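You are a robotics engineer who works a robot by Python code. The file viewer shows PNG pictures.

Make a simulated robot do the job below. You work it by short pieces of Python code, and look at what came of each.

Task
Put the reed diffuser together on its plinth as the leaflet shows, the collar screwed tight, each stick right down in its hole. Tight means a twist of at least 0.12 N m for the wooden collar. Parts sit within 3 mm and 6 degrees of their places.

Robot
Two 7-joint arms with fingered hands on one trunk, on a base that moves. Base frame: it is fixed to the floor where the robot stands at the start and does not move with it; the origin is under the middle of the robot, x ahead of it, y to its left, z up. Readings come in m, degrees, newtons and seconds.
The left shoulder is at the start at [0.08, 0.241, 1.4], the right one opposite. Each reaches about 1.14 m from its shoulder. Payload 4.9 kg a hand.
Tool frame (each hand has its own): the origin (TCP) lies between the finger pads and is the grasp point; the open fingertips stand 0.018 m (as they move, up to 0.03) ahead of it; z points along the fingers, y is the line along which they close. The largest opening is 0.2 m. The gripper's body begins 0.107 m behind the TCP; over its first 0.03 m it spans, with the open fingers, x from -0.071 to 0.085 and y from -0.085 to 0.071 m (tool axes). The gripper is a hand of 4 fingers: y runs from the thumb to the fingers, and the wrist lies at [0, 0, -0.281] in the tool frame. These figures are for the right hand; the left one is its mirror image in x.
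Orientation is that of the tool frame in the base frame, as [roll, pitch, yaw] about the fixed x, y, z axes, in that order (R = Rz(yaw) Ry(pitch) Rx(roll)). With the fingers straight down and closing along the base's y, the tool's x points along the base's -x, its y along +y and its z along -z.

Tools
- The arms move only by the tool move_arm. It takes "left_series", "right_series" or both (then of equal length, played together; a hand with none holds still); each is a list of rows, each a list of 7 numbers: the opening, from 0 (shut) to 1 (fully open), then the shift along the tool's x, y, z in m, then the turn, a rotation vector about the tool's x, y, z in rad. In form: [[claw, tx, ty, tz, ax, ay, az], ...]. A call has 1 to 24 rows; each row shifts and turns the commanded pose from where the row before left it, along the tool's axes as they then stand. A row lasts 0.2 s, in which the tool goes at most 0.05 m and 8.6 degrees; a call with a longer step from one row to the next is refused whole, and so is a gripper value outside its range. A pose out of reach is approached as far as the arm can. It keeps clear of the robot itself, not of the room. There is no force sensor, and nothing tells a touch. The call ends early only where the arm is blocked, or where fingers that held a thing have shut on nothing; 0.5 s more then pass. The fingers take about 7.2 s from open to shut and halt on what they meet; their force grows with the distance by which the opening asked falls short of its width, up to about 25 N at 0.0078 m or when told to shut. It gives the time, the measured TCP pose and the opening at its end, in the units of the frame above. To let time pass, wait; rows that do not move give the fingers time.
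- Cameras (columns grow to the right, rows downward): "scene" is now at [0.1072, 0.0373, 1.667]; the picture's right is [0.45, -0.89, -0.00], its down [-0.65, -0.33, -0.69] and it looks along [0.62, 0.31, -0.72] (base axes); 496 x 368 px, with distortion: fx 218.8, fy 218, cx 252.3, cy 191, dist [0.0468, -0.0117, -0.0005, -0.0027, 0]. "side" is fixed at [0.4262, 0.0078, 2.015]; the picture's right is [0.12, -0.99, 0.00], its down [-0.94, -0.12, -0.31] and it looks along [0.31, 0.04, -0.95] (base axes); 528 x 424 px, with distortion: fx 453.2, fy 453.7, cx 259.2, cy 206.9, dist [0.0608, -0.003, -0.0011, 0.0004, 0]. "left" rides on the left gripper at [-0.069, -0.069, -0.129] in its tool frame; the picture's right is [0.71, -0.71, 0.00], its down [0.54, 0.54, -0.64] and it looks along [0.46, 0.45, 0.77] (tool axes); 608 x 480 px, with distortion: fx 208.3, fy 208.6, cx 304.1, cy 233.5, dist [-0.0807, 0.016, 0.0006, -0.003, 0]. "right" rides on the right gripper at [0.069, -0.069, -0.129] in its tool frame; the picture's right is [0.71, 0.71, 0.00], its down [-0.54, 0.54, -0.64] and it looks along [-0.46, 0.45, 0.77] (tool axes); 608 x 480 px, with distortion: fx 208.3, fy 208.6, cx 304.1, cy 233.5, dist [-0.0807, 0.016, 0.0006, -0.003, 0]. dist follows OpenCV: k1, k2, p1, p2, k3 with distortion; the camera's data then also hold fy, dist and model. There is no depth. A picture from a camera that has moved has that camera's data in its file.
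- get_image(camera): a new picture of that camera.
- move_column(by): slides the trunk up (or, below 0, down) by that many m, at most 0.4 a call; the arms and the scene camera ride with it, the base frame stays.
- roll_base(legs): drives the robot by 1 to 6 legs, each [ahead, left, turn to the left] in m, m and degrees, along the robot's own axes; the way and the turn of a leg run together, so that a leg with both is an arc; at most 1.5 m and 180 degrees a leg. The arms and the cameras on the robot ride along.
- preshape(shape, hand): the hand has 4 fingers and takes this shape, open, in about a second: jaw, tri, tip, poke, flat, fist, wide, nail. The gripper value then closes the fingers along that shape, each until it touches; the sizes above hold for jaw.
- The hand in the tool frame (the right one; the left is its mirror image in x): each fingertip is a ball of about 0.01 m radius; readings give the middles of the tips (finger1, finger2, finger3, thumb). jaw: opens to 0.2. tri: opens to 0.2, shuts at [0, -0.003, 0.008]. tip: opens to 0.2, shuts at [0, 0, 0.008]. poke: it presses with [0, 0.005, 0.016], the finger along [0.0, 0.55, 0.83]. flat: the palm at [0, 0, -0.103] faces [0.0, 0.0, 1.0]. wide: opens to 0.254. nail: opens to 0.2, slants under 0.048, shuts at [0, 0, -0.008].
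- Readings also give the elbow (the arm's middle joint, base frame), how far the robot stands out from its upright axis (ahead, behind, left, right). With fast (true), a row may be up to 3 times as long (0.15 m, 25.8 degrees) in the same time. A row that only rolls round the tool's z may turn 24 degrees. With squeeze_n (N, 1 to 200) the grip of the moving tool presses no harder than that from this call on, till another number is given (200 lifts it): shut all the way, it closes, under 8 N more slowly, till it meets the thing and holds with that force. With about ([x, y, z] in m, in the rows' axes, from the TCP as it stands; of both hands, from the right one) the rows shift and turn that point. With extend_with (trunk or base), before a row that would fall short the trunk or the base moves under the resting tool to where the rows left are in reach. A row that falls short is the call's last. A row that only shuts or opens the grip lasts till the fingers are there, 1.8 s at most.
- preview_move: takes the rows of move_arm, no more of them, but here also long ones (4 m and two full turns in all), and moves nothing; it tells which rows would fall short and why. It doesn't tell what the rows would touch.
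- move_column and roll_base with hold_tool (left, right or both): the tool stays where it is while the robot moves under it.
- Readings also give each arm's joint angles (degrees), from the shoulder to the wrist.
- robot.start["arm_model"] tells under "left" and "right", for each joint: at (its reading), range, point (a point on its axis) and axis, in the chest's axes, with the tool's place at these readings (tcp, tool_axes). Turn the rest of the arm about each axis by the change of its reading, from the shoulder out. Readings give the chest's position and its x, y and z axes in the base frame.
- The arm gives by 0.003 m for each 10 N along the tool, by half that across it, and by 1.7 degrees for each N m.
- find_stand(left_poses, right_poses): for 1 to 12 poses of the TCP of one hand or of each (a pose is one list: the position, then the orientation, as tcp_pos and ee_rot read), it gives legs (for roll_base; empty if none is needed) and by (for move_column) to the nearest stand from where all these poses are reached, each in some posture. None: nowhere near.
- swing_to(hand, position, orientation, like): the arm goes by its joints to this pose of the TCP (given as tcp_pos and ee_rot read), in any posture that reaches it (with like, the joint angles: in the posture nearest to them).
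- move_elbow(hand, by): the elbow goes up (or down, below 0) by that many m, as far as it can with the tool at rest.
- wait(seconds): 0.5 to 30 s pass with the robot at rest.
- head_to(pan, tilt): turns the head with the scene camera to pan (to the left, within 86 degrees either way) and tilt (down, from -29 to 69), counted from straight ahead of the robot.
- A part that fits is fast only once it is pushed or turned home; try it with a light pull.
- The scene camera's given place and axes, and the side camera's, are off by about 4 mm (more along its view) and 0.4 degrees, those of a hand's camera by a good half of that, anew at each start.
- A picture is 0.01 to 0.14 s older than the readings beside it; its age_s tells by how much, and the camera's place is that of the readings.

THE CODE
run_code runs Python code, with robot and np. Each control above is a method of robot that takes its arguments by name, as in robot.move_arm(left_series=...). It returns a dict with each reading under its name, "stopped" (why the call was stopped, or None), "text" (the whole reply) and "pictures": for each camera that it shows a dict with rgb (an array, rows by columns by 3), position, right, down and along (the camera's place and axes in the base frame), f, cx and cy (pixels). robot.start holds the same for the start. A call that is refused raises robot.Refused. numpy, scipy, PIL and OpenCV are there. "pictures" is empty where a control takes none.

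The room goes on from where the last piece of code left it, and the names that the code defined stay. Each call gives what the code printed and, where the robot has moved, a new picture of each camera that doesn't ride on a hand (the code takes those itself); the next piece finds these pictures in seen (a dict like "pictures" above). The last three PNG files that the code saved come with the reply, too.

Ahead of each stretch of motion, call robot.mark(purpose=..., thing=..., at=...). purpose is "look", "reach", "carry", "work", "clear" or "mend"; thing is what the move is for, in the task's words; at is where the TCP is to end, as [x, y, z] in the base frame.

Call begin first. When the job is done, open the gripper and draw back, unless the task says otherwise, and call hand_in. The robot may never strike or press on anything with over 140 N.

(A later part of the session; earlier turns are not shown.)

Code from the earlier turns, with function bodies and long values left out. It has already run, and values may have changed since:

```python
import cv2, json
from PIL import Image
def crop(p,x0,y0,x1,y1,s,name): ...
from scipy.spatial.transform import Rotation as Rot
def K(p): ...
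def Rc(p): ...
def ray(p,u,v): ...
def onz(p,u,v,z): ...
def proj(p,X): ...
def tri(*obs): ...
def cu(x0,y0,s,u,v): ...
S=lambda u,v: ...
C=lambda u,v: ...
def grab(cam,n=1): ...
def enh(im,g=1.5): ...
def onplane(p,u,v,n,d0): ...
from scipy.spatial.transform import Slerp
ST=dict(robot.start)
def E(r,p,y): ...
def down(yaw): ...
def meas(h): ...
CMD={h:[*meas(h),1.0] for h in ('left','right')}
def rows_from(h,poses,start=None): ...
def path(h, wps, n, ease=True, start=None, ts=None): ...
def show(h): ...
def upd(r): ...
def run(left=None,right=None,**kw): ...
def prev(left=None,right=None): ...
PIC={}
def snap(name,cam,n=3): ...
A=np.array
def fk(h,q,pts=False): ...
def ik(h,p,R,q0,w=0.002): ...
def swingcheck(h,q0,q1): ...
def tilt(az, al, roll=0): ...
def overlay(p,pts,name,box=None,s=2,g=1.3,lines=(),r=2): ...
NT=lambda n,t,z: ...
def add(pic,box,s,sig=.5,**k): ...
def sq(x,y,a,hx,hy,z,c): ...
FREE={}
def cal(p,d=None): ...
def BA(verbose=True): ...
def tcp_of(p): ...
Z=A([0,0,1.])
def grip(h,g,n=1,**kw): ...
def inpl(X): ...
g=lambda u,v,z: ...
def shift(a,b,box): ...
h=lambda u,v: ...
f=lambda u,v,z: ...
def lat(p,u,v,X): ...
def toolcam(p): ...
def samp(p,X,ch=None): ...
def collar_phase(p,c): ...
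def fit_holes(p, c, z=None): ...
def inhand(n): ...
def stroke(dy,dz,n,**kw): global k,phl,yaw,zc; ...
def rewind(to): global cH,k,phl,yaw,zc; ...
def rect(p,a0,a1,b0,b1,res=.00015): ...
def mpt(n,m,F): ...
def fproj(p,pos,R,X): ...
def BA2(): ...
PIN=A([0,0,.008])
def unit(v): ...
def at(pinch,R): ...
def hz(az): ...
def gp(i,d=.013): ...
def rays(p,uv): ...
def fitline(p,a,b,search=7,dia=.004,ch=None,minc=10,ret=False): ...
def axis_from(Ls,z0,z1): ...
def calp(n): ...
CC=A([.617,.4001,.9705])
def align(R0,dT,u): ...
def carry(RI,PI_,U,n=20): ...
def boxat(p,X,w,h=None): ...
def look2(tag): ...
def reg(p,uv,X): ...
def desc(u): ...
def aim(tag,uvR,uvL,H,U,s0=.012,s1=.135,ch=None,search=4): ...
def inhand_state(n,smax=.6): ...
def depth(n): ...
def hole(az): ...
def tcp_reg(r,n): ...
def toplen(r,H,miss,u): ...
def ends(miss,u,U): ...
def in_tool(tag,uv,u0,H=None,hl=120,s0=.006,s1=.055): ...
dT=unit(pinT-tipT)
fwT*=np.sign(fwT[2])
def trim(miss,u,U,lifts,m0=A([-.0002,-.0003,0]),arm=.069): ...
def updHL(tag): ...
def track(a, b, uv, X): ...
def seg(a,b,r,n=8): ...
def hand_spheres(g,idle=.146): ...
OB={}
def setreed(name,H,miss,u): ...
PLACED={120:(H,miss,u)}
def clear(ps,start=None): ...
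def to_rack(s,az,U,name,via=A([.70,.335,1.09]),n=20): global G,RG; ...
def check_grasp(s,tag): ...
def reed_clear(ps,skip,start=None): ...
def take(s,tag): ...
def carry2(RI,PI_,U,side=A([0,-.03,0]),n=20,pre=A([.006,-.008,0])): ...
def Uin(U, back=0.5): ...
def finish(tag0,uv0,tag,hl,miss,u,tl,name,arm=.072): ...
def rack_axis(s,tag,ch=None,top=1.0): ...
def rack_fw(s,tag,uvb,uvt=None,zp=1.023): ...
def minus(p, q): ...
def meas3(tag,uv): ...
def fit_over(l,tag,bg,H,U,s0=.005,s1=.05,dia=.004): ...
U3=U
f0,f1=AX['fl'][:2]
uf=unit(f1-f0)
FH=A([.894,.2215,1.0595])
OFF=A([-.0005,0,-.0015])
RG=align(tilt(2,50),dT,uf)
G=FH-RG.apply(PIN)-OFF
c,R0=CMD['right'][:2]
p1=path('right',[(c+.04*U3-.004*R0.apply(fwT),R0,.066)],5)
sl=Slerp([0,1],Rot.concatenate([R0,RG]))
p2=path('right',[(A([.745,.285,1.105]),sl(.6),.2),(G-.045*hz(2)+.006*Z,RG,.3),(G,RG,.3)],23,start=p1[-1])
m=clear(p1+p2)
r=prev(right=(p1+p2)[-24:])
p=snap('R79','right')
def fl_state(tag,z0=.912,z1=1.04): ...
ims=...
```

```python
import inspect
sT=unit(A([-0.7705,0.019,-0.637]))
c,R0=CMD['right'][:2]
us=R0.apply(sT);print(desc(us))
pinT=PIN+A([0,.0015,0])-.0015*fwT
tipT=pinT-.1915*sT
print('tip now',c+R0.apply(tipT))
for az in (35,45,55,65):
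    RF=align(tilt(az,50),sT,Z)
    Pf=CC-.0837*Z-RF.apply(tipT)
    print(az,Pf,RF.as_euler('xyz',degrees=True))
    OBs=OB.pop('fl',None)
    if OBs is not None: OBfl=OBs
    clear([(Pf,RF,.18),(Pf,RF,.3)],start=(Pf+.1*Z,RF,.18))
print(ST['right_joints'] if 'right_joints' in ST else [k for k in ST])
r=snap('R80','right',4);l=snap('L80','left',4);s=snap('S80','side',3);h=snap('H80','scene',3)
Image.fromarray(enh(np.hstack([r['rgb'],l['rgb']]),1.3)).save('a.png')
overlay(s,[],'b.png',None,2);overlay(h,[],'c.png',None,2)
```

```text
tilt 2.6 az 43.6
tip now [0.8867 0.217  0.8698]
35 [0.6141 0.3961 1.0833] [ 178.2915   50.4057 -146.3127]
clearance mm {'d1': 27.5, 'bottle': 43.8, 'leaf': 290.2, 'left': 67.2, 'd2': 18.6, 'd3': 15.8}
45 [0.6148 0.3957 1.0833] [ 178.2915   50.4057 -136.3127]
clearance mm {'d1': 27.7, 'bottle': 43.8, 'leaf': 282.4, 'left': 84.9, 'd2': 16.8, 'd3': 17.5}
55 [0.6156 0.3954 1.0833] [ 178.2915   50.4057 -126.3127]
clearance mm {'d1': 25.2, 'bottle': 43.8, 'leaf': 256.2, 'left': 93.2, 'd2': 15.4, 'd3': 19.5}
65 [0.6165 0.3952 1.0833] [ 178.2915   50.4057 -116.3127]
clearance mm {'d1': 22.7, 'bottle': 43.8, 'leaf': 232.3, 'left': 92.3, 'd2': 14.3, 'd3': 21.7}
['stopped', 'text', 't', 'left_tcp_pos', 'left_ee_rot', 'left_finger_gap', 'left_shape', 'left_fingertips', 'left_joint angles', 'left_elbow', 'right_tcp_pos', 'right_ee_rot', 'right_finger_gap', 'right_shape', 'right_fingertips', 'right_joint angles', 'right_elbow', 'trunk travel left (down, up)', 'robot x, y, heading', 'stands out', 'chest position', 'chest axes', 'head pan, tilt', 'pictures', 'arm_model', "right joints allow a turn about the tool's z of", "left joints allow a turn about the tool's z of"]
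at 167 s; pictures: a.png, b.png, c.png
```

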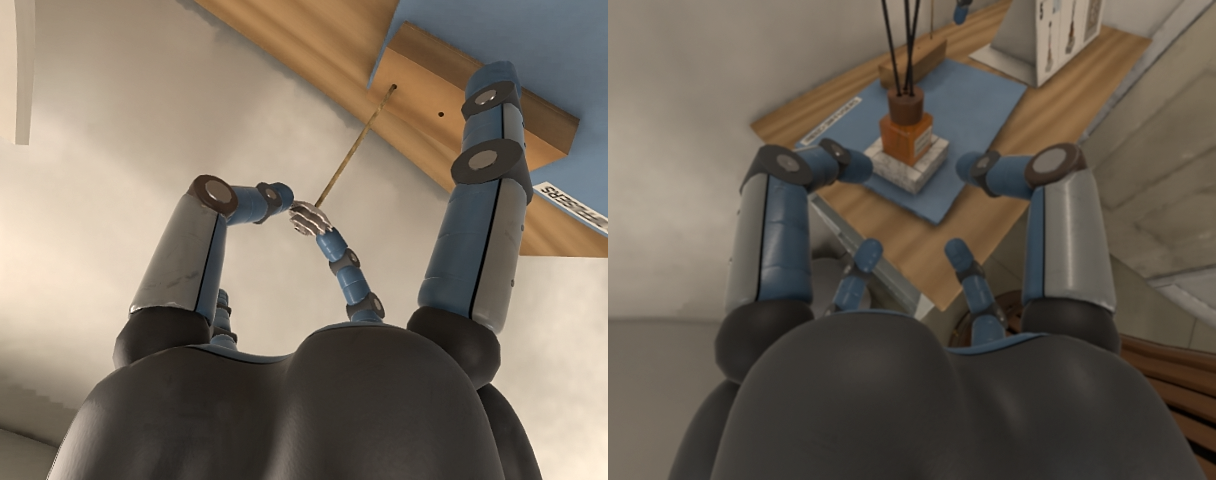

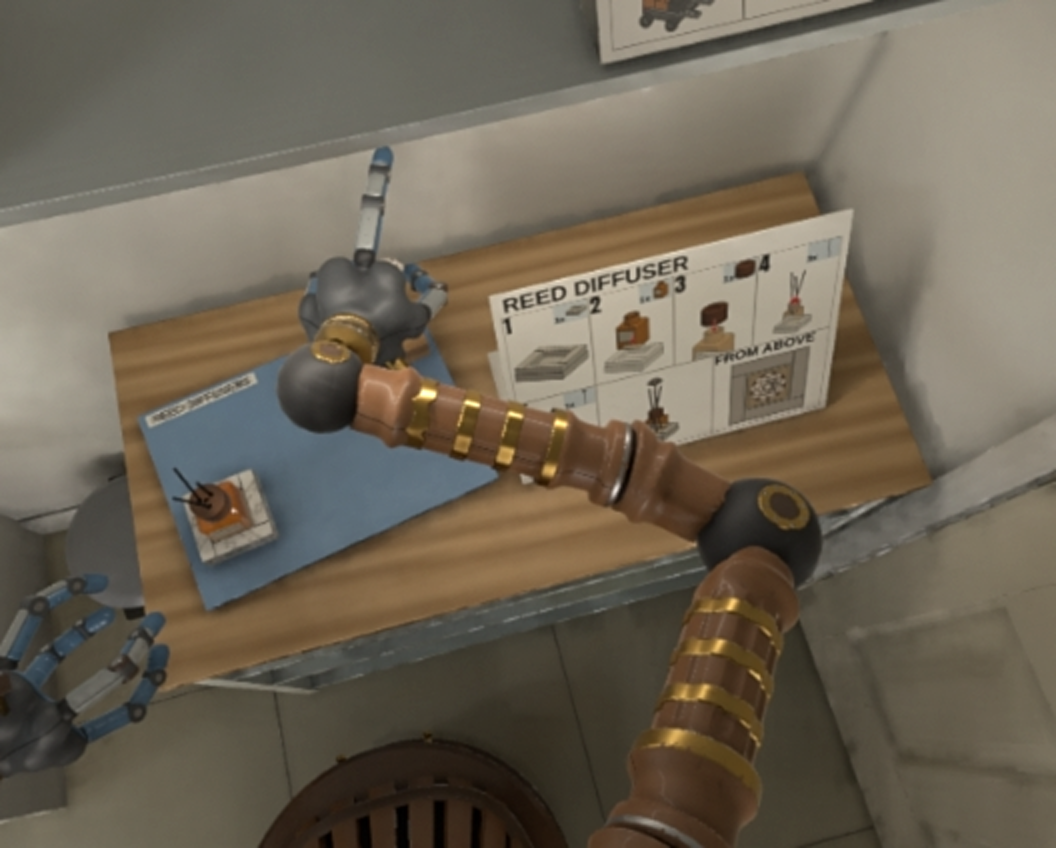

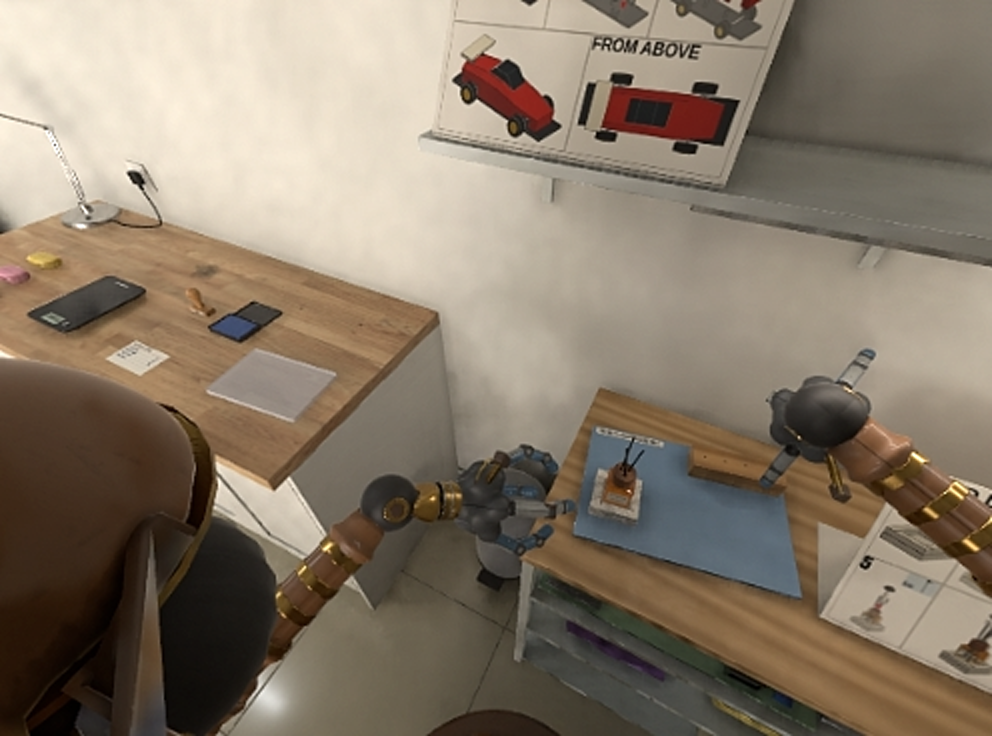

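```python
RF=align(tilt(55,50),sT,Z)
Pf=CC-.0837*Z-RF.apply(tipT)
robot.mark(purpose='carry',thing='flower stick',at=[float(v) for v in Pf])
c,R0=CMD['right'][:2]
ps=path('right',[(c+.058*us,R0,0)],6)
r=run(right=ps)
r=snap('R81','right',4);l=snap('L81','left',6)
a,R=tcp_of(r);tp=a+R.apply(tipT);print(tp)
br=boxat(cal(r),a+R.apply(pinT-.07*sT),200);print(br)
overlay(cal(r),[tp],'a.png',br,5,1.3)
bl=boxat(cal(l),tp+.04*Z,100);print(bl)
overlay(cal(l),[tp],'b.png',bl,9,1.8)
```

```text
STOPPED stopped in row 6 (right hand): the held thing left the tool; the commanded pose is now the measured one t: 168.2
left_tcp_pos: [0.4677, 0.4587, 0.966]
left_ee_rot: [-123.7, 39.6, -137.9]
left_finger_gap: 0.0903
left_shape: jaw
left_fingertips: [[-0.0542, -0.0002, 0.0078], [0.0003, 0.0545, 0.0082], [0.0539, 0.0, 0.0081], [-0.0006, -0.055, 0.0082]]
left_joint angles: [-41.0, -36.4, 37.6, 135.8, 60.0, -50.1, 93.6]
left_elbow: [-0.1726, 0.4991, 1.0187]
right_tcp_pos: [0.89, 0.2223, 1.1167]
right_ee_rot: [-179.5, 48.2, -177.9]
right_finger_gap: 0.0175
right_shape: tip
right_fingertips: [[0.1444, -0.0001, -0.0129], [0.0, 0.0182, 0.0088], [-0.145, -0.0003, -0.0128], [0.0008, -0.0201, 0.0078]]
right_joint angles: [46.7, 66.7, -85.8, 114.9, 21.7, -95.2, -13.4]
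right_elbow: [0.6145, -0.1854, 1.2272]
right joints allow a turn about the tool's z of: [240.0, -210.0]
trunk travel left (down, up): [-0.417, 0.423]
robot x, y, heading: [0.0633, 0.1476, 21.8]
stands out: [0.894, 0.3, 0.495, 0.598]
chest position: [0.0639, 0.1473, 1.3998]
chest axes: [[0.9294, 0.3691, -0.0028], [-0.3691, 0.9294, 0.0], [0.0026, 0.0011, 1.0]]
head pan, tilt: [26.9, 46.2]
stopped in row 6 (right hand): the held thing left the tool; the commanded pose is now the measured one
right t 168.2 pos [0.89   0.2223 1.1167] rot [-179.5, 48.2, -177.9] gap 0.0175 err mm [-0.4122 -0.8535 -7.5436] deg [ 0.29  0.29 -0.3 ] 
  q [46.7, 66.7, -85.8, 114.9, 21.7, -95.2, -13.4] elbow [0.6145, -0.1854, 1.2272] chest [0.0639, 0.1473, 1.3998] 
  tips [[0.1444, -0.0001, -0.0129], [0.0, 0.0182, 0.0088], [-0.145, -0.0003, -0.0128], [0.0008, -0.0201, 0.0078]]
[0.8853 0.2197 0.9209]
(250, 52, 450, 252)
(275, 0, 375, 100)
at 169 s; pictures: scene, side, a.png, b.png
```

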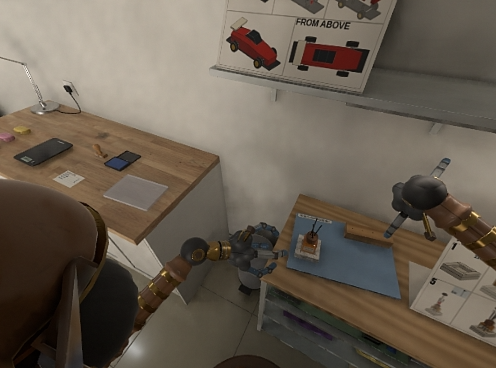

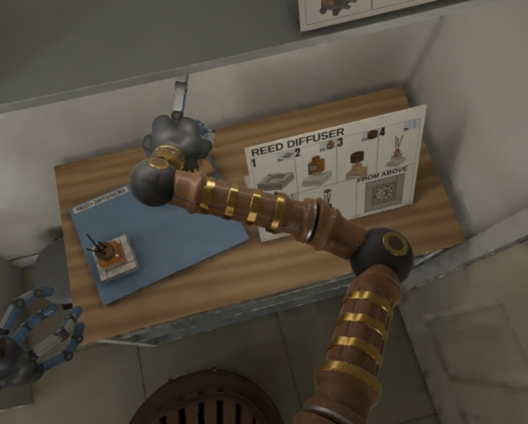

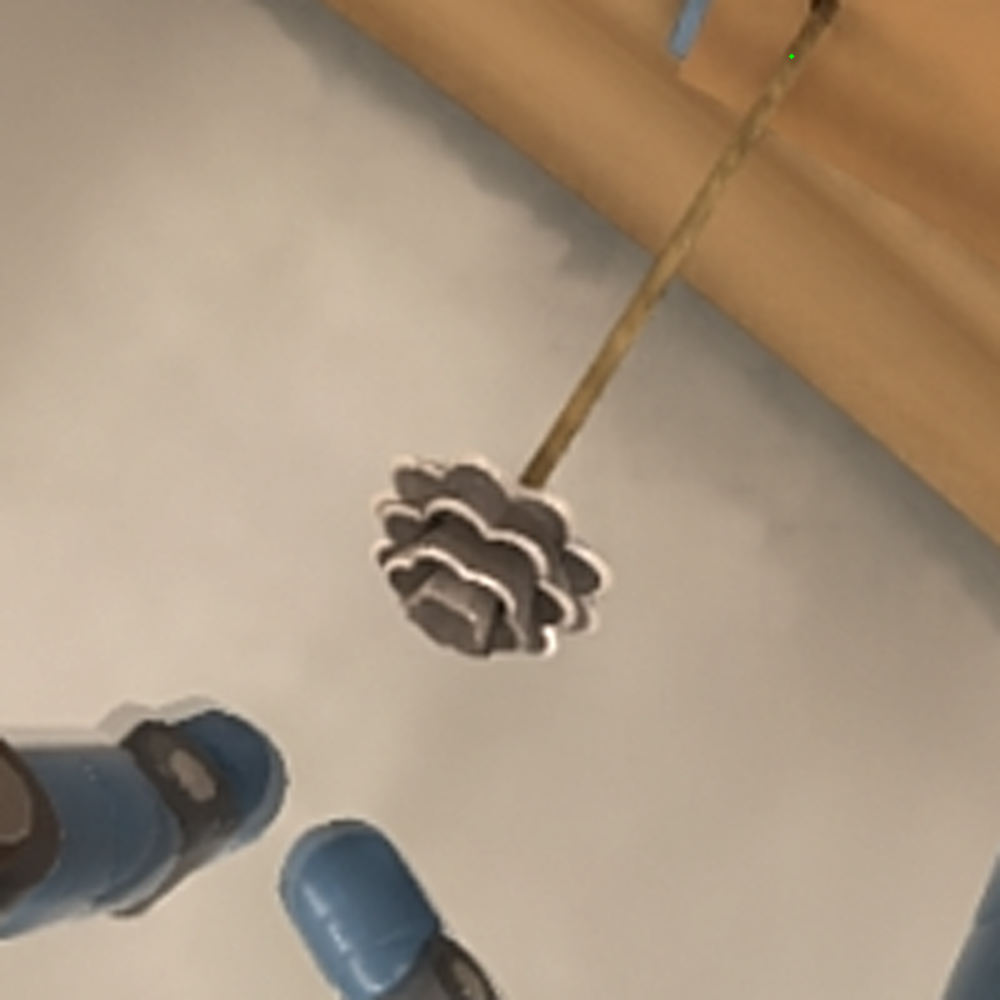

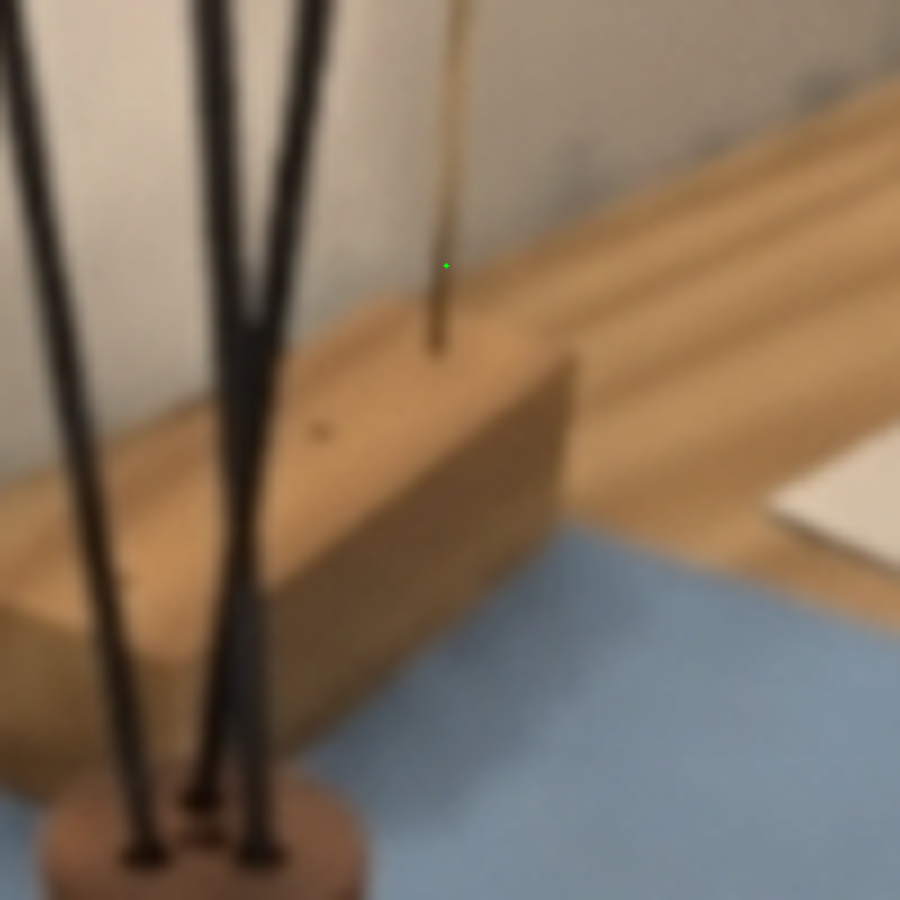

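```python
CMD['right']=[A(ST['right_tcp_pos']),Rot.from_euler('xyz',ST['right_ee_rot'],degrees=True),0]
print([k for k in PIC if k[1:].isdigit() and int(k[1:])>=74])
ims=[]
for n in ['R78','R79','R80','R81']:
    p=cal(PIC[n]);b=boxat(p,FH,70);overlay(p,[FH],'t.png',b,9,1.0);ims.append(np.array(Image.open('t.png')));print(n,b,PIC[n]['st']['t'],PIC[n]['st']['right_tcp_pos'],PIC[n]['st']['right_fingertips'][1::2])
Image.fromarray(np.vstack([np.hstack(ims[:2]),np.hstack(ims[2:])])).save('a.png')
import os;os.remove('t.png')
```

```text
['R74', 'L74', 'R75', 'L75', 'S75', 'C75', 'R76', 'L76', 'R77', 'L77', 'R78', 'L78', 'S78', 'C78', 'R79', 'L79', 'S79', 'R80', 'L80', 'S80', 'H80', 'R81', 'L81']
R78 (272, 182, 342, 252) 165.2 [0.8887, 0.2213, 1.0647] [[0.0005, 0.0391, 0.0082], [-0.0001, -0.0402, 0.0076]]
R79 (271, 182, 341, 252) 166.9 [0.8882, 0.2214, 1.0651] [[-0.0016, 0.0263, 0.008], [-0.0002, -0.0268, 0.0081]]
R80 (271, 182, 341, 252) 166.9 [0.8882, 0.2214, 1.0651] [[-0.0016, 0.0263, 0.008], [-0.0002, -0.0268, 0.0081]]
R81 (301, 132, 371, 202) 168.2 [0.89, 0.2223, 1.1167] [[0.0, 0.0182, 0.0088], [0.0008, -0.0201, 0.0078]]
at 169 s; pictures: a.png
```

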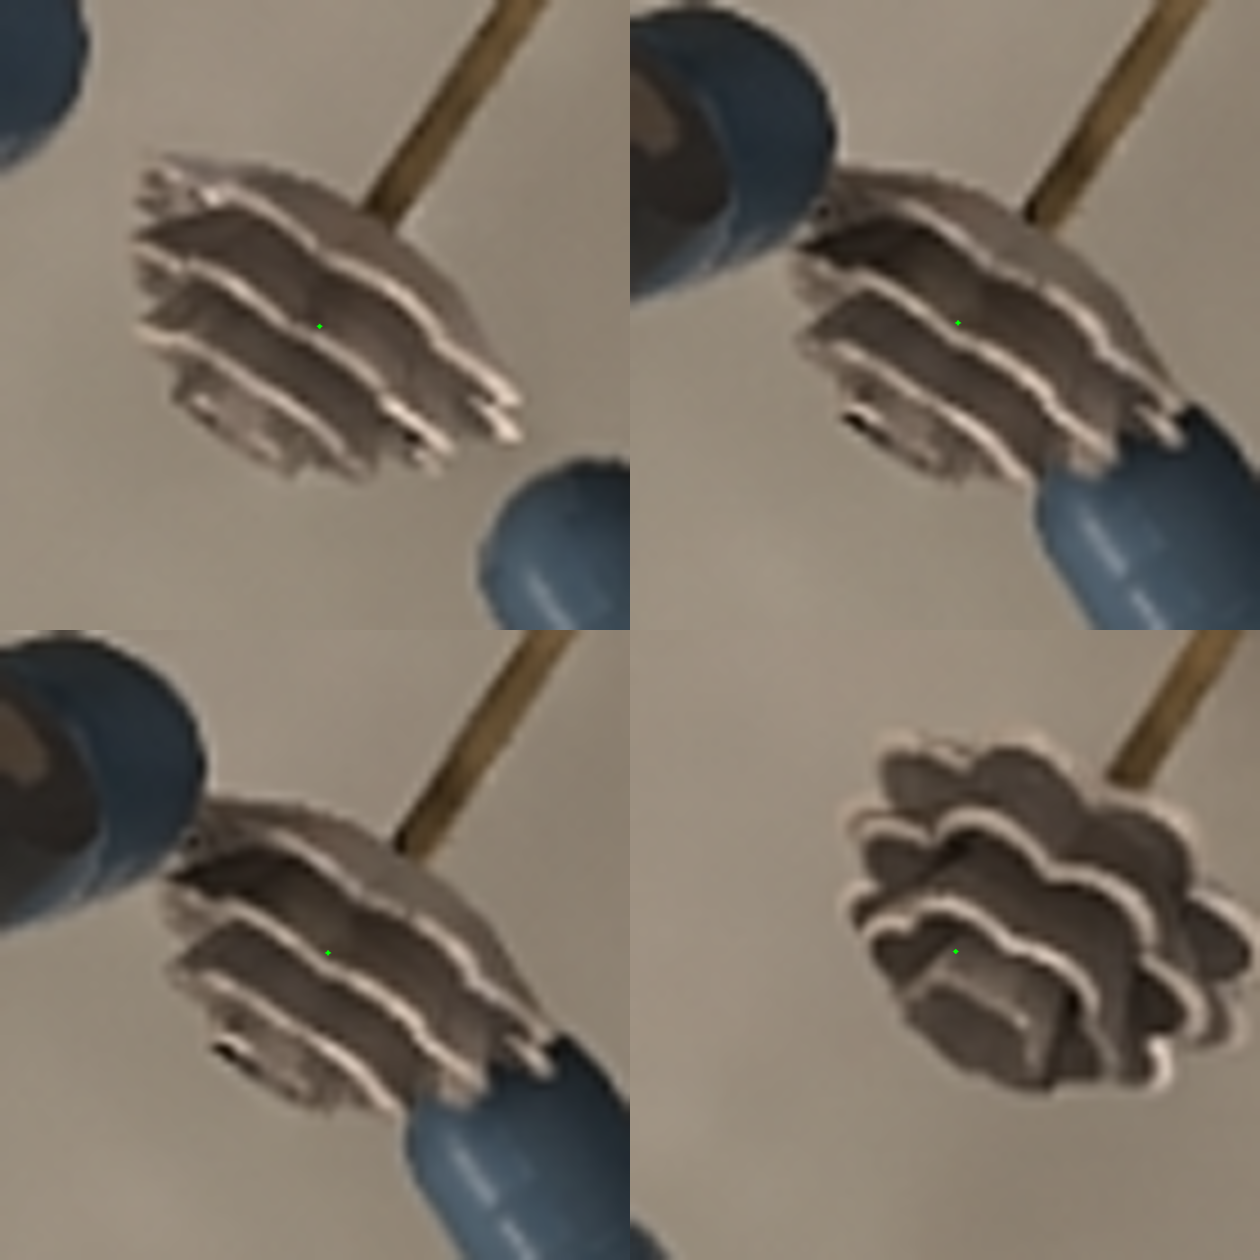

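```python
def head_fit(tag):
    q,d=fl_state(tag);p=toolcam(PIC['R'+tag]);return q,d,p
ims=[]
for tag in('78','79'):
    q,d,p=head_fit(tag)
    e1=unit(np.cross(d,q-p['position']));e2=np.cross(d,e1)
    # grid in the plane through the axis, across the view
    lines=[A([q+h*d+e1*x for x in(-.024,.024)]) for h in np.arange(-.015,.0151,.005)]+[A([q+h*d+e1*x for h in(-.015,.015)]) for x in(-.02,-.01,0,.01,.02)]
    ft=A(PIC['R'+tag]['st']['right_fingertips'])[1::2]
    for t_ in ft:
        v=unit(t_-p['position']);a1=unit(np.cross(v,Z));a2=np.cross(v,a1);th=np.linspace(0,2*np.pi,40)
        lines.append(t_+.01*(np.cos(th)[:,None]*a1+np.sin(th)[:,None]*a2))
        w=t_-q;print('ball h %.1f r %.1f'%(w@d*1e3,np.linalg.norm(w-d*(w@d))*1e3))
    b=boxat(p,q,80);overlay(p,[q],'ab'[tag=='79']+'.png',b,13,1.3,lines=lines);print(b,'cam elev',np.degrees(np.arcsin(unit(p['position']-q)@d)))
for k in('d1','d2','d3'):
    o=OB[k];t_=o[np.argmax(o[:,2])];w=t_[:3]-CC;print(k,t_,np.hypot(*w[:2]),np.degrees(np.arctan2(w[1],w[0]))%360)
print(PLACED)
```

```text
78 [59, 23] [0.8875 0.2192 0.904 ] [0.8941 0.2207 1.06  ] tilt 2.5 az 13.0 forward -0.95 y -0.57 [-0.7738  0.005  -0.6334] plane off 0.10947522694924243
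ball h -0.3 r 39.7
ball h 0.1 r 39.6
(265, 177, 345, 257) cam elev 11.49408366483711
79 [51, 23] [0.8873 0.2191 0.904 ] [0.893  0.2229 1.06  ] tilt 2.5 az 33.5 forward -1.51 y 1.51 [-0.7705  0.0193 -0.6372] plane off -2.0223136424462775
ball h 1.7 r 24.9
ball h -0.4 r 28.4
(267, 178, 347, 258) cam elev 11.378913697488226
d1 [0.6325 0.412  1.0539 0.002 ] 0.01955306586998245 37.6297963624121
d2 [0.5999 0.4036 1.0543 0.002 ] 0.017477855351309298 168.2906776334956
d3 [0.6204 0.3823 1.0542 0.002 ] 0.01812978242109784 280.772366428637
{120: (array([0.616 , 0.4082, 0.9705]), array([ 0.0004, -0.0002,  0.    ]), array([0.1882, 0.0475, 0.981 ])), 240: (array([0.6104, 0.3952, 0.9705]), array([ 0.0003, -0.0005,  0.    ]), array([-0.1273,  0.1051,  0.9863])), 0: (array([0.6245, 0.3969, 0.9705]), array([ 0.    , -0.0004,  0.    ]), array([-0.0487, -0.1667,  0.9848]))}
at 169 s; pictures: a.png, b.png
```

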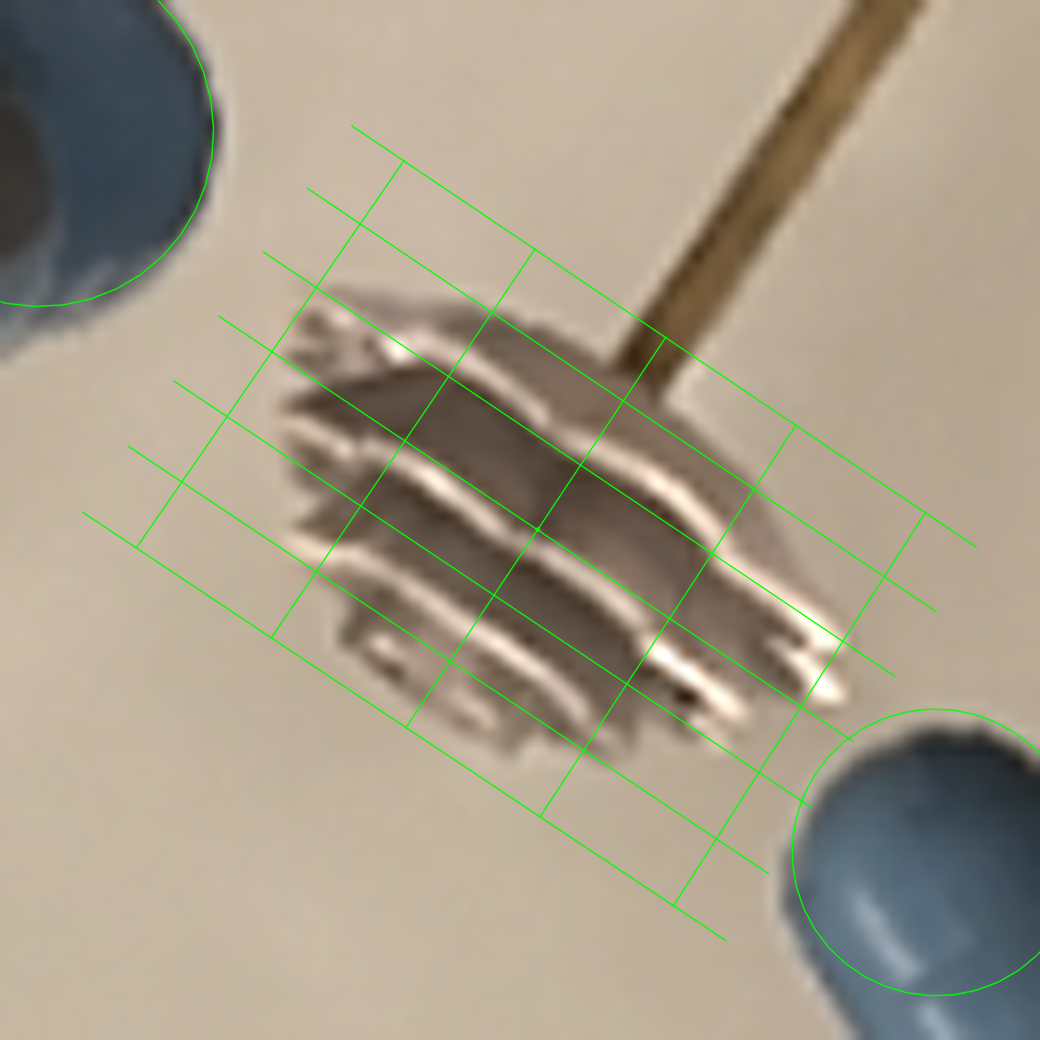

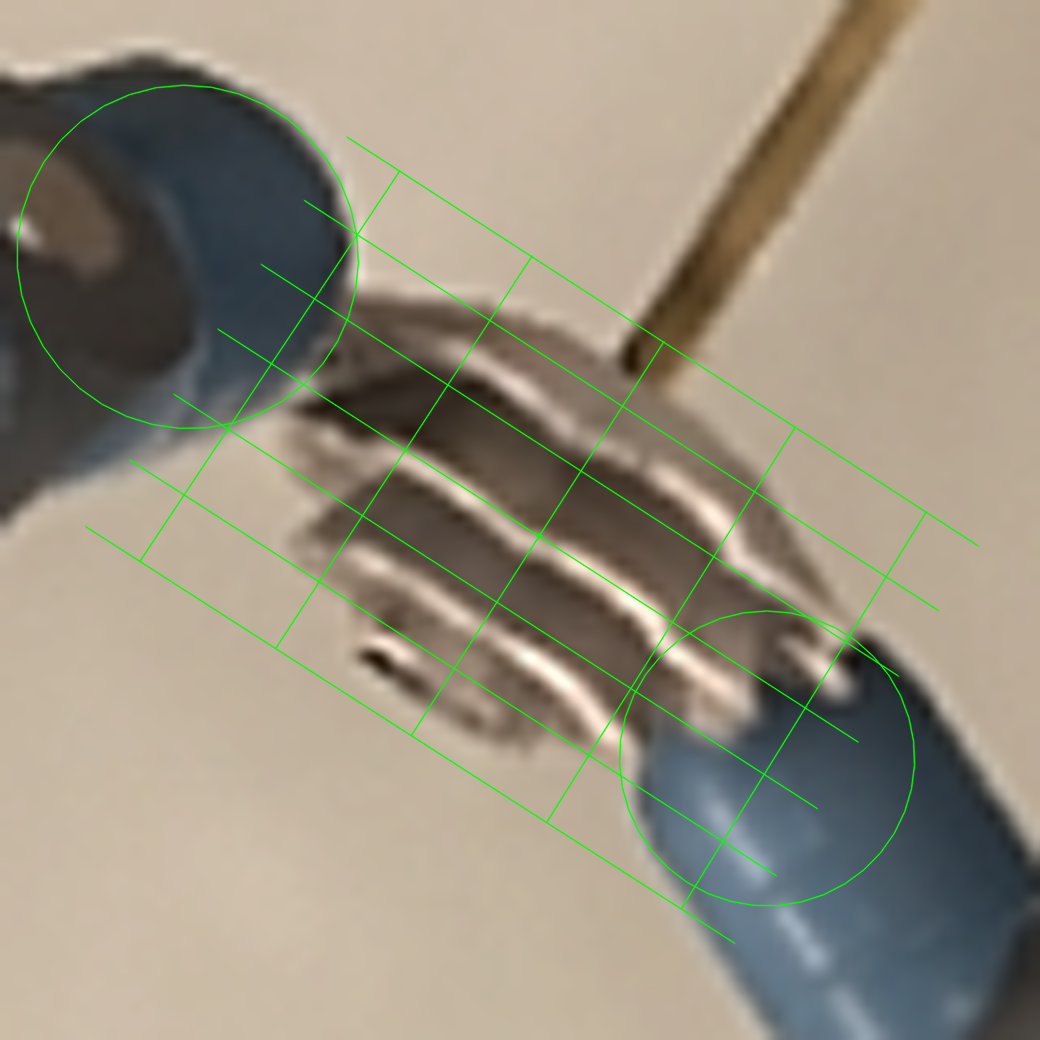

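```python
for n in['R70','R71','R72','R73','R74']:
    s=PIC[n]['st'];print(n,s['t'],s['right_finger_gap'],s['right_fingertips'][1::2])
def fl_world(tag,z0=.912,z1=1.035):
    sh=shift('L2','L'+tag,(195,105,240,135))[1];B0=FREE['flb'];l=reg(PIC['L'+tag],proj(calp('L2'),B0)[0]+sh,B0)
    a,R=tcp_of(PIC['R'+tag]);a2=A(PIC['R'+tag]['st']['right_tcp_pos']);rq=dict(PIC['R'+tag]);rq['position']=rq['position']+(a2-a)/2;r=cal(rq);a=(a+a2)/2
    Ls=[fitline(p,f0+uf*(z0-.904),f0+uf*(z1-.904),7 if p is r else 4,ch=2) for p in(r,l)]
    a0,a1,_=axis_from(Ls,.904,1.06);print(tag,[L['cnt'] for L in Ls],a0,a1,desc(unit(a1-a0)));return a0,a1,r,l,Ls
W={t:fl_world(t) for t in('78','79','81')}
# stem/head junction and head outline in the new picture
a0,a1,r,l,Ls=W['81'];u=unit(a1-a0);e1=unit(np.cross(u,[0,1,0]));e2=np.cross(u,e1);th=np.linspace(0,2*np.pi,50)
ring=lambda c,rad:c+rad*(np.cos(th)[:,None]*e1+np.sin(th)[:,None]*e2)
Hc=a0+u*(1.0597-.904)/u[2]
overlay(r,[Hc+.013*u],'a.png',boxat(r,Hc,80),13,1.3,lines=[ring(Hc-.003*u,.0205),ring(Hc+.0025*u,.017),ring(Hc+.0085*u,.0125)])
print(Hc)
```

```text
R70 143.5 0.0149 [[0.0001, 0.0174, 0.0076], [-0.0002, -0.0169, 0.0073]]
R71 144.6 0.0016 [[0.0004, 0.0091, 0.008], [0.0, -0.0109, 0.0085]]
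R72 151.0 0.0006 [[0.0004, 0.0091, 0.008], [0.0, -0.0109, 0.0085]]
R73 151.8 0.0006 [[0.0004, 0.0091, 0.008], [0.0, -0.0109, 0.0085]]
R74 153.5 0.0006 [[0.0004, 0.0091, 0.008], [0.0, -0.0109, 0.0085]]
78 [59, 25] [0.8876 0.2192 0.904 ] [0.8941 0.2207 1.06  ] tilt 2.5 az 13.0
79 [48, 23] [0.8874 0.2191 0.904 ] [0.8929 0.2229 1.06  ] tilt 2.5 az 34.4
81 [42, 28] [0.8868 0.2191 0.904 ] [0.8814 0.2201 1.06  ] tilt 2.0 az 169.9
[0.8814 0.2201 1.0597]
at 169 s; pictures: a.png
```

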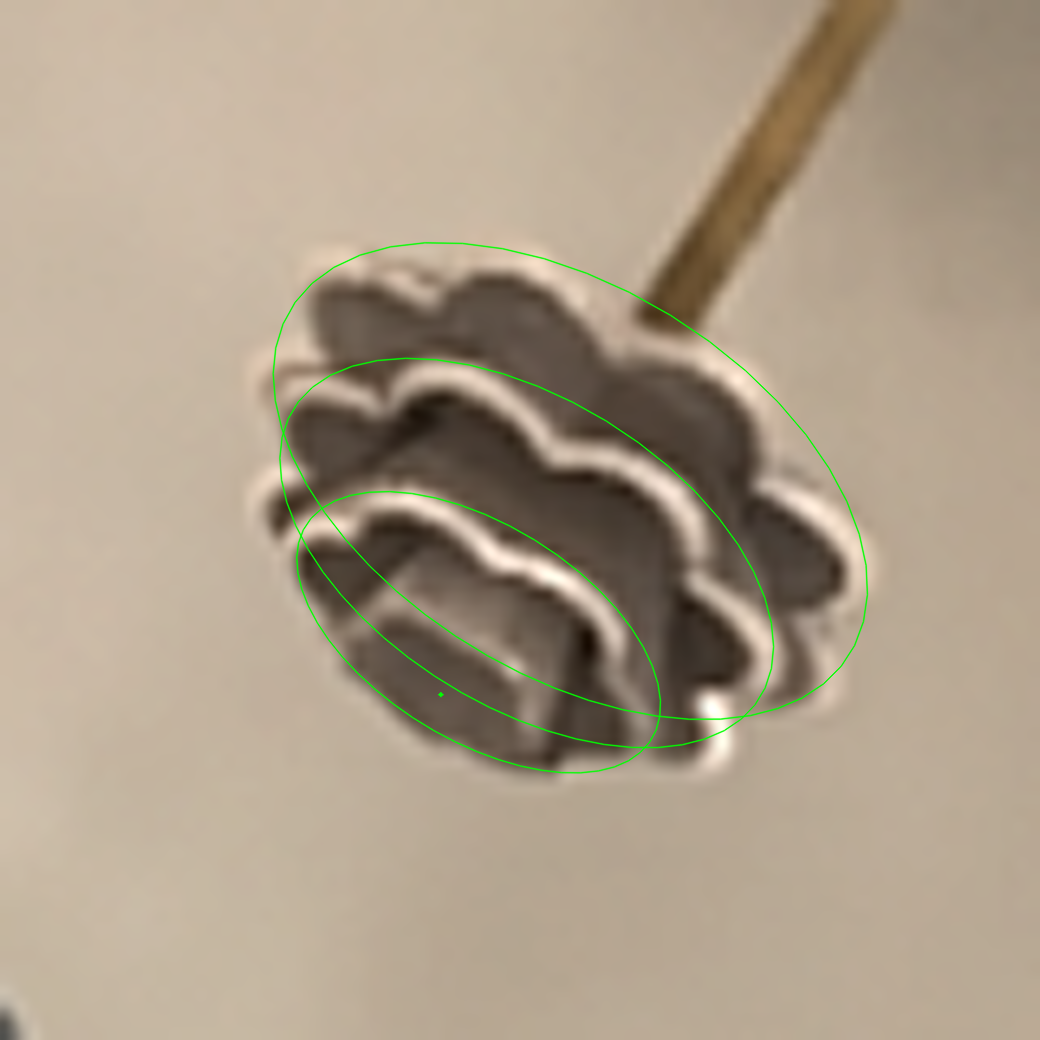

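```python
f0,uf=a0,u
RG=tilt(2,48.5)
FH=a0+u*(1.056-.904)/u[2]
tg=FH-RG.apply(PIN+A([0,.0005,0]))
robot.mark(purpose='mend',thing='flower stick',at=[float(v) for v in tg])
c=CMD['right'][0]
ps=path('right',[(tg+A([.002,0,.03]),RG,.29),(tg+.0005*Z,RG,.29)],12,ts=[.65,1])
OB['fl']=np.vstack([np.r_[FH,.0205],np.r_[FH+.008*Z,.013]])
clear(ps)
r=run(right=ps,squeeze_n=4)
snap('R82','right',4);snap('L82','left',6)
def head_view(tag,name='a.png',hr=0):
    q,d,p=head_fit(tag)
    e1=unit(np.cross(d,q-p['position']));e2=np.cross(d,e1);th=np.linspace(0,2*np.pi,50)
    lines=[A([q+h*d+e1*x for x in(-.024,.024)]) for h in (-.01,-.005,0,.005,.01,.015)]+[A([q+h*d+e1*x for h in(-.015,.018)]) for x in(-.02,0,.02)]
    for t_ in A(PIC['R'+tag]['st']['right_fingertips'])[1::2]:
        w=t_-q;print('ball h %.1f r %.1f'%(w@d*1e3,np.linalg.norm(w-d*(w@d))*1e3))
    overlay(p,[q],name,(266,178,346,258),12,1.3,lines=lines);return q,d
q,d=head_view('82')
```

```text
clearance mm {'d1': 184.7, 'bottle': 182.4, 'leaf': 33.6, 'left': 300.2, 'd2': 195.6, 'd3': 169.2, 'fl': 7.5}
right t 171.5 pos [0.8766 0.2196 1.062 ] rot [179.9, 48.5, -178.0] gap 0.0592 err mm [1.0761 0.2401 0.199 ] deg [0.07 0.   0.07] 
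  q [49.1, 62.5, -91.1, 115.2, 16.1, -92.1, -12.0] elbow [0.5917, -0.1961, 1.1929] chest [0.0639, 0.1471, 1.3998] 
  tips [[0.1466, -0.0001, -0.0142], [-0.0002, 0.0397, 0.0084], [-0.1457, 0.0001, -0.0127], [0.0001, -0.0387, 0.0076]]
82 [57, 28] [0.8867 0.2194 0.904 ] [0.8818 0.2196 1.06  ] tilt 1.8 az 177.6 forward -0.69 y -0.02 [-0.7285  0.0033 -0.6851] plane off -0.2841494129748988
ball h 0.0 r 39.7
ball h 0.1 r 38.7
at 172 s; pictures: scene, side, a.png
```

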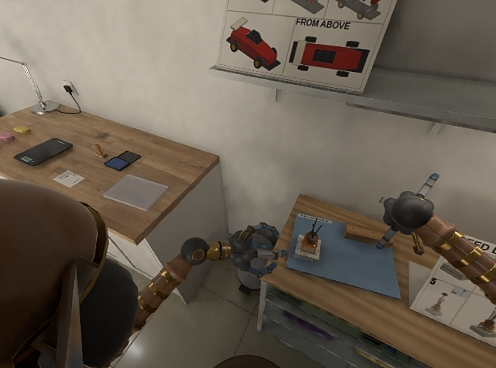

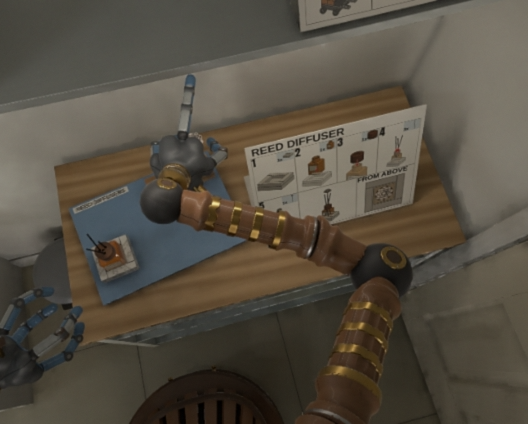

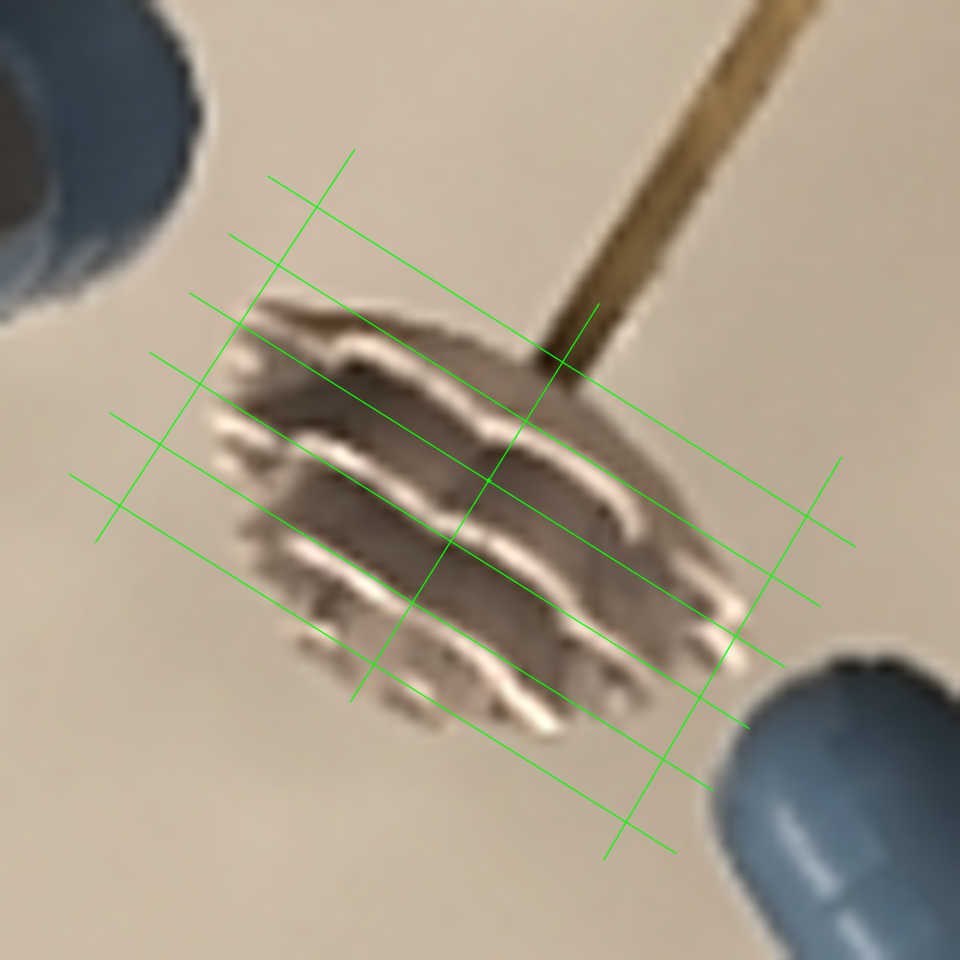

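```python
c=CMD['right'][0];c2=c+A([-.0004,0,-.0008])
r=run(right=[(c2,RG,0),(c2,RG,0)],squeeze_n=4)
snap('R83','right',4);snap('L83','left',6)
q,d=head_view('83')
```

```text
right t 173.2 pos [0.8755 0.2193 1.0609] rot [179.9, 48.5, -178.0] gap 0.0373 err mm [ 0.3761 -0.0599 -0.101 ] deg [0.07 0.   0.07] 
  q [49.1, 62.4, -91.2, 115.2, 16.0, -92.0, -11.9] elbow [0.5959, -0.1961, 1.1926] chest [0.0639, 0.1471, 1.3998] 
  tips [[0.1344, 0.0, -0.0039], [-0.0008, 0.0304, 0.0084], [-0.1334, -0.0005, -0.0042], [0.0, -0.0264, 0.0082]]
83 [57, 27] [0.887 0.219 0.904] [0.8819 0.2236 1.06  ] tilt 2.5 az 138.1 forward 0.53 y 3.69 [-0.727   0.0317 -0.6859] plane off -3.053391016732181
ball h 1.3 r 26.7
ball h -1.0 r 30.1
at 173 s; pictures: scene, side, a.png
```

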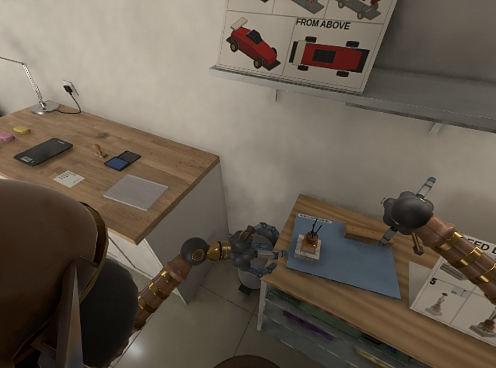

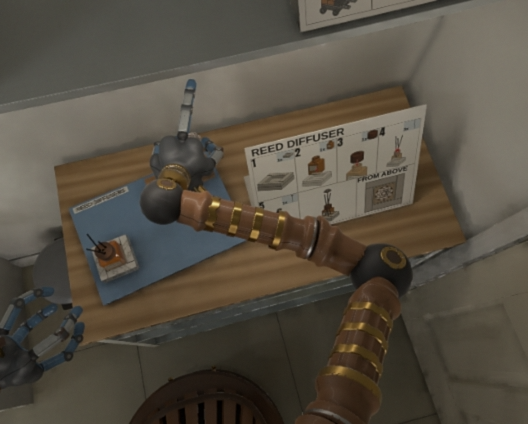

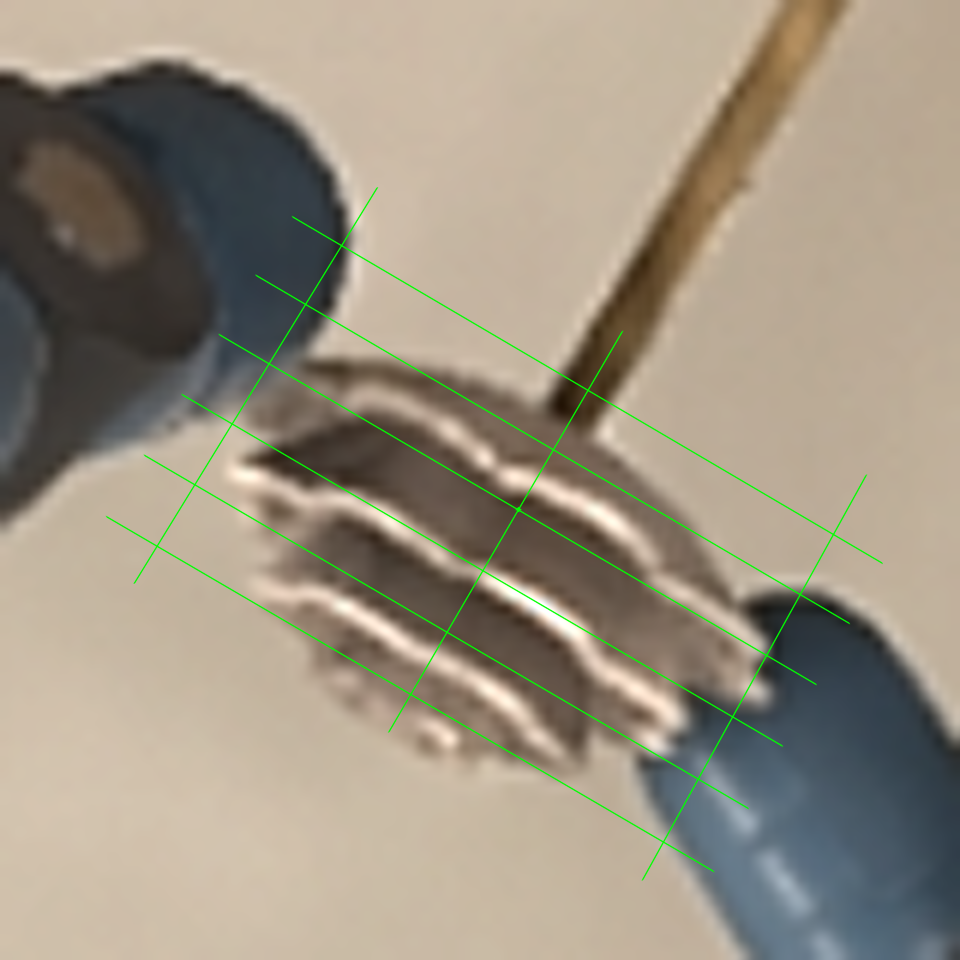

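```python
a0,a1,_,_,_=fl_world('83');u=unit(a1-a0)
piv=a0-.018*u;rv=align(Rot.identity(),u,Z).as_rotvec();c,R0=CMD['right'][:2]
robot.mark(purpose='carry',thing='flower stick',at=[float(v) for v in Pf])
ps=[]
for f_,lift in[(.4,0),(.8,.0005),(1,.002),(1,.006),(1,.012),(1,.018)]:
    Q=Rot.from_rotvec(rv*f_);ps.append((piv+Q.apply(c-piv)+lift*Z,Q*R0,0))
r=run(right=ps,squeeze_n=4)
snap('R84','right',4);snap('L84','left',6)
f0,uf=A([.8873,.2191,.904]),Z.copy()
q,d=head_view('84')
```

```text
83 [56, 27] [0.8868 0.2191 0.904 ] [0.882  0.2236 1.06  ] tilt 2.4 az 137.2
right t 174.8 pos [0.8807 0.2145 1.08  ] rot [177.6, 46.7, -179.6] gap 0.0372 err mm [0.189  0.1258 0.7555] deg [-0.05  0.07  0.17] 
  q [49.7, 63.6, -88.5, 115.7, 20.2, -92.0, -12.9] elbow [0.5962, -0.2035, 1.202] chest [0.0639, 0.1471, 1.4003] 
  tips [[0.1267, -0.0002, 0.0015], [-0.0008, 0.0304, 0.0084], [-0.1275, 0.0, -0.0002], [0.0, -0.0264, 0.0082]]
84 [63, 25] [0.8868 0.2188 0.904 ] [0.8856 0.2179 1.06  ] tilt 0.5 az -145.9 forward -0.13 y 3.12 [-0.7225  0.024  -0.6909] plane off -2.842694383185126
ball h 1.0 r 27.3
ball h -0.8 r 29.5
at 175 s; pictures: scene, side, a.png
```

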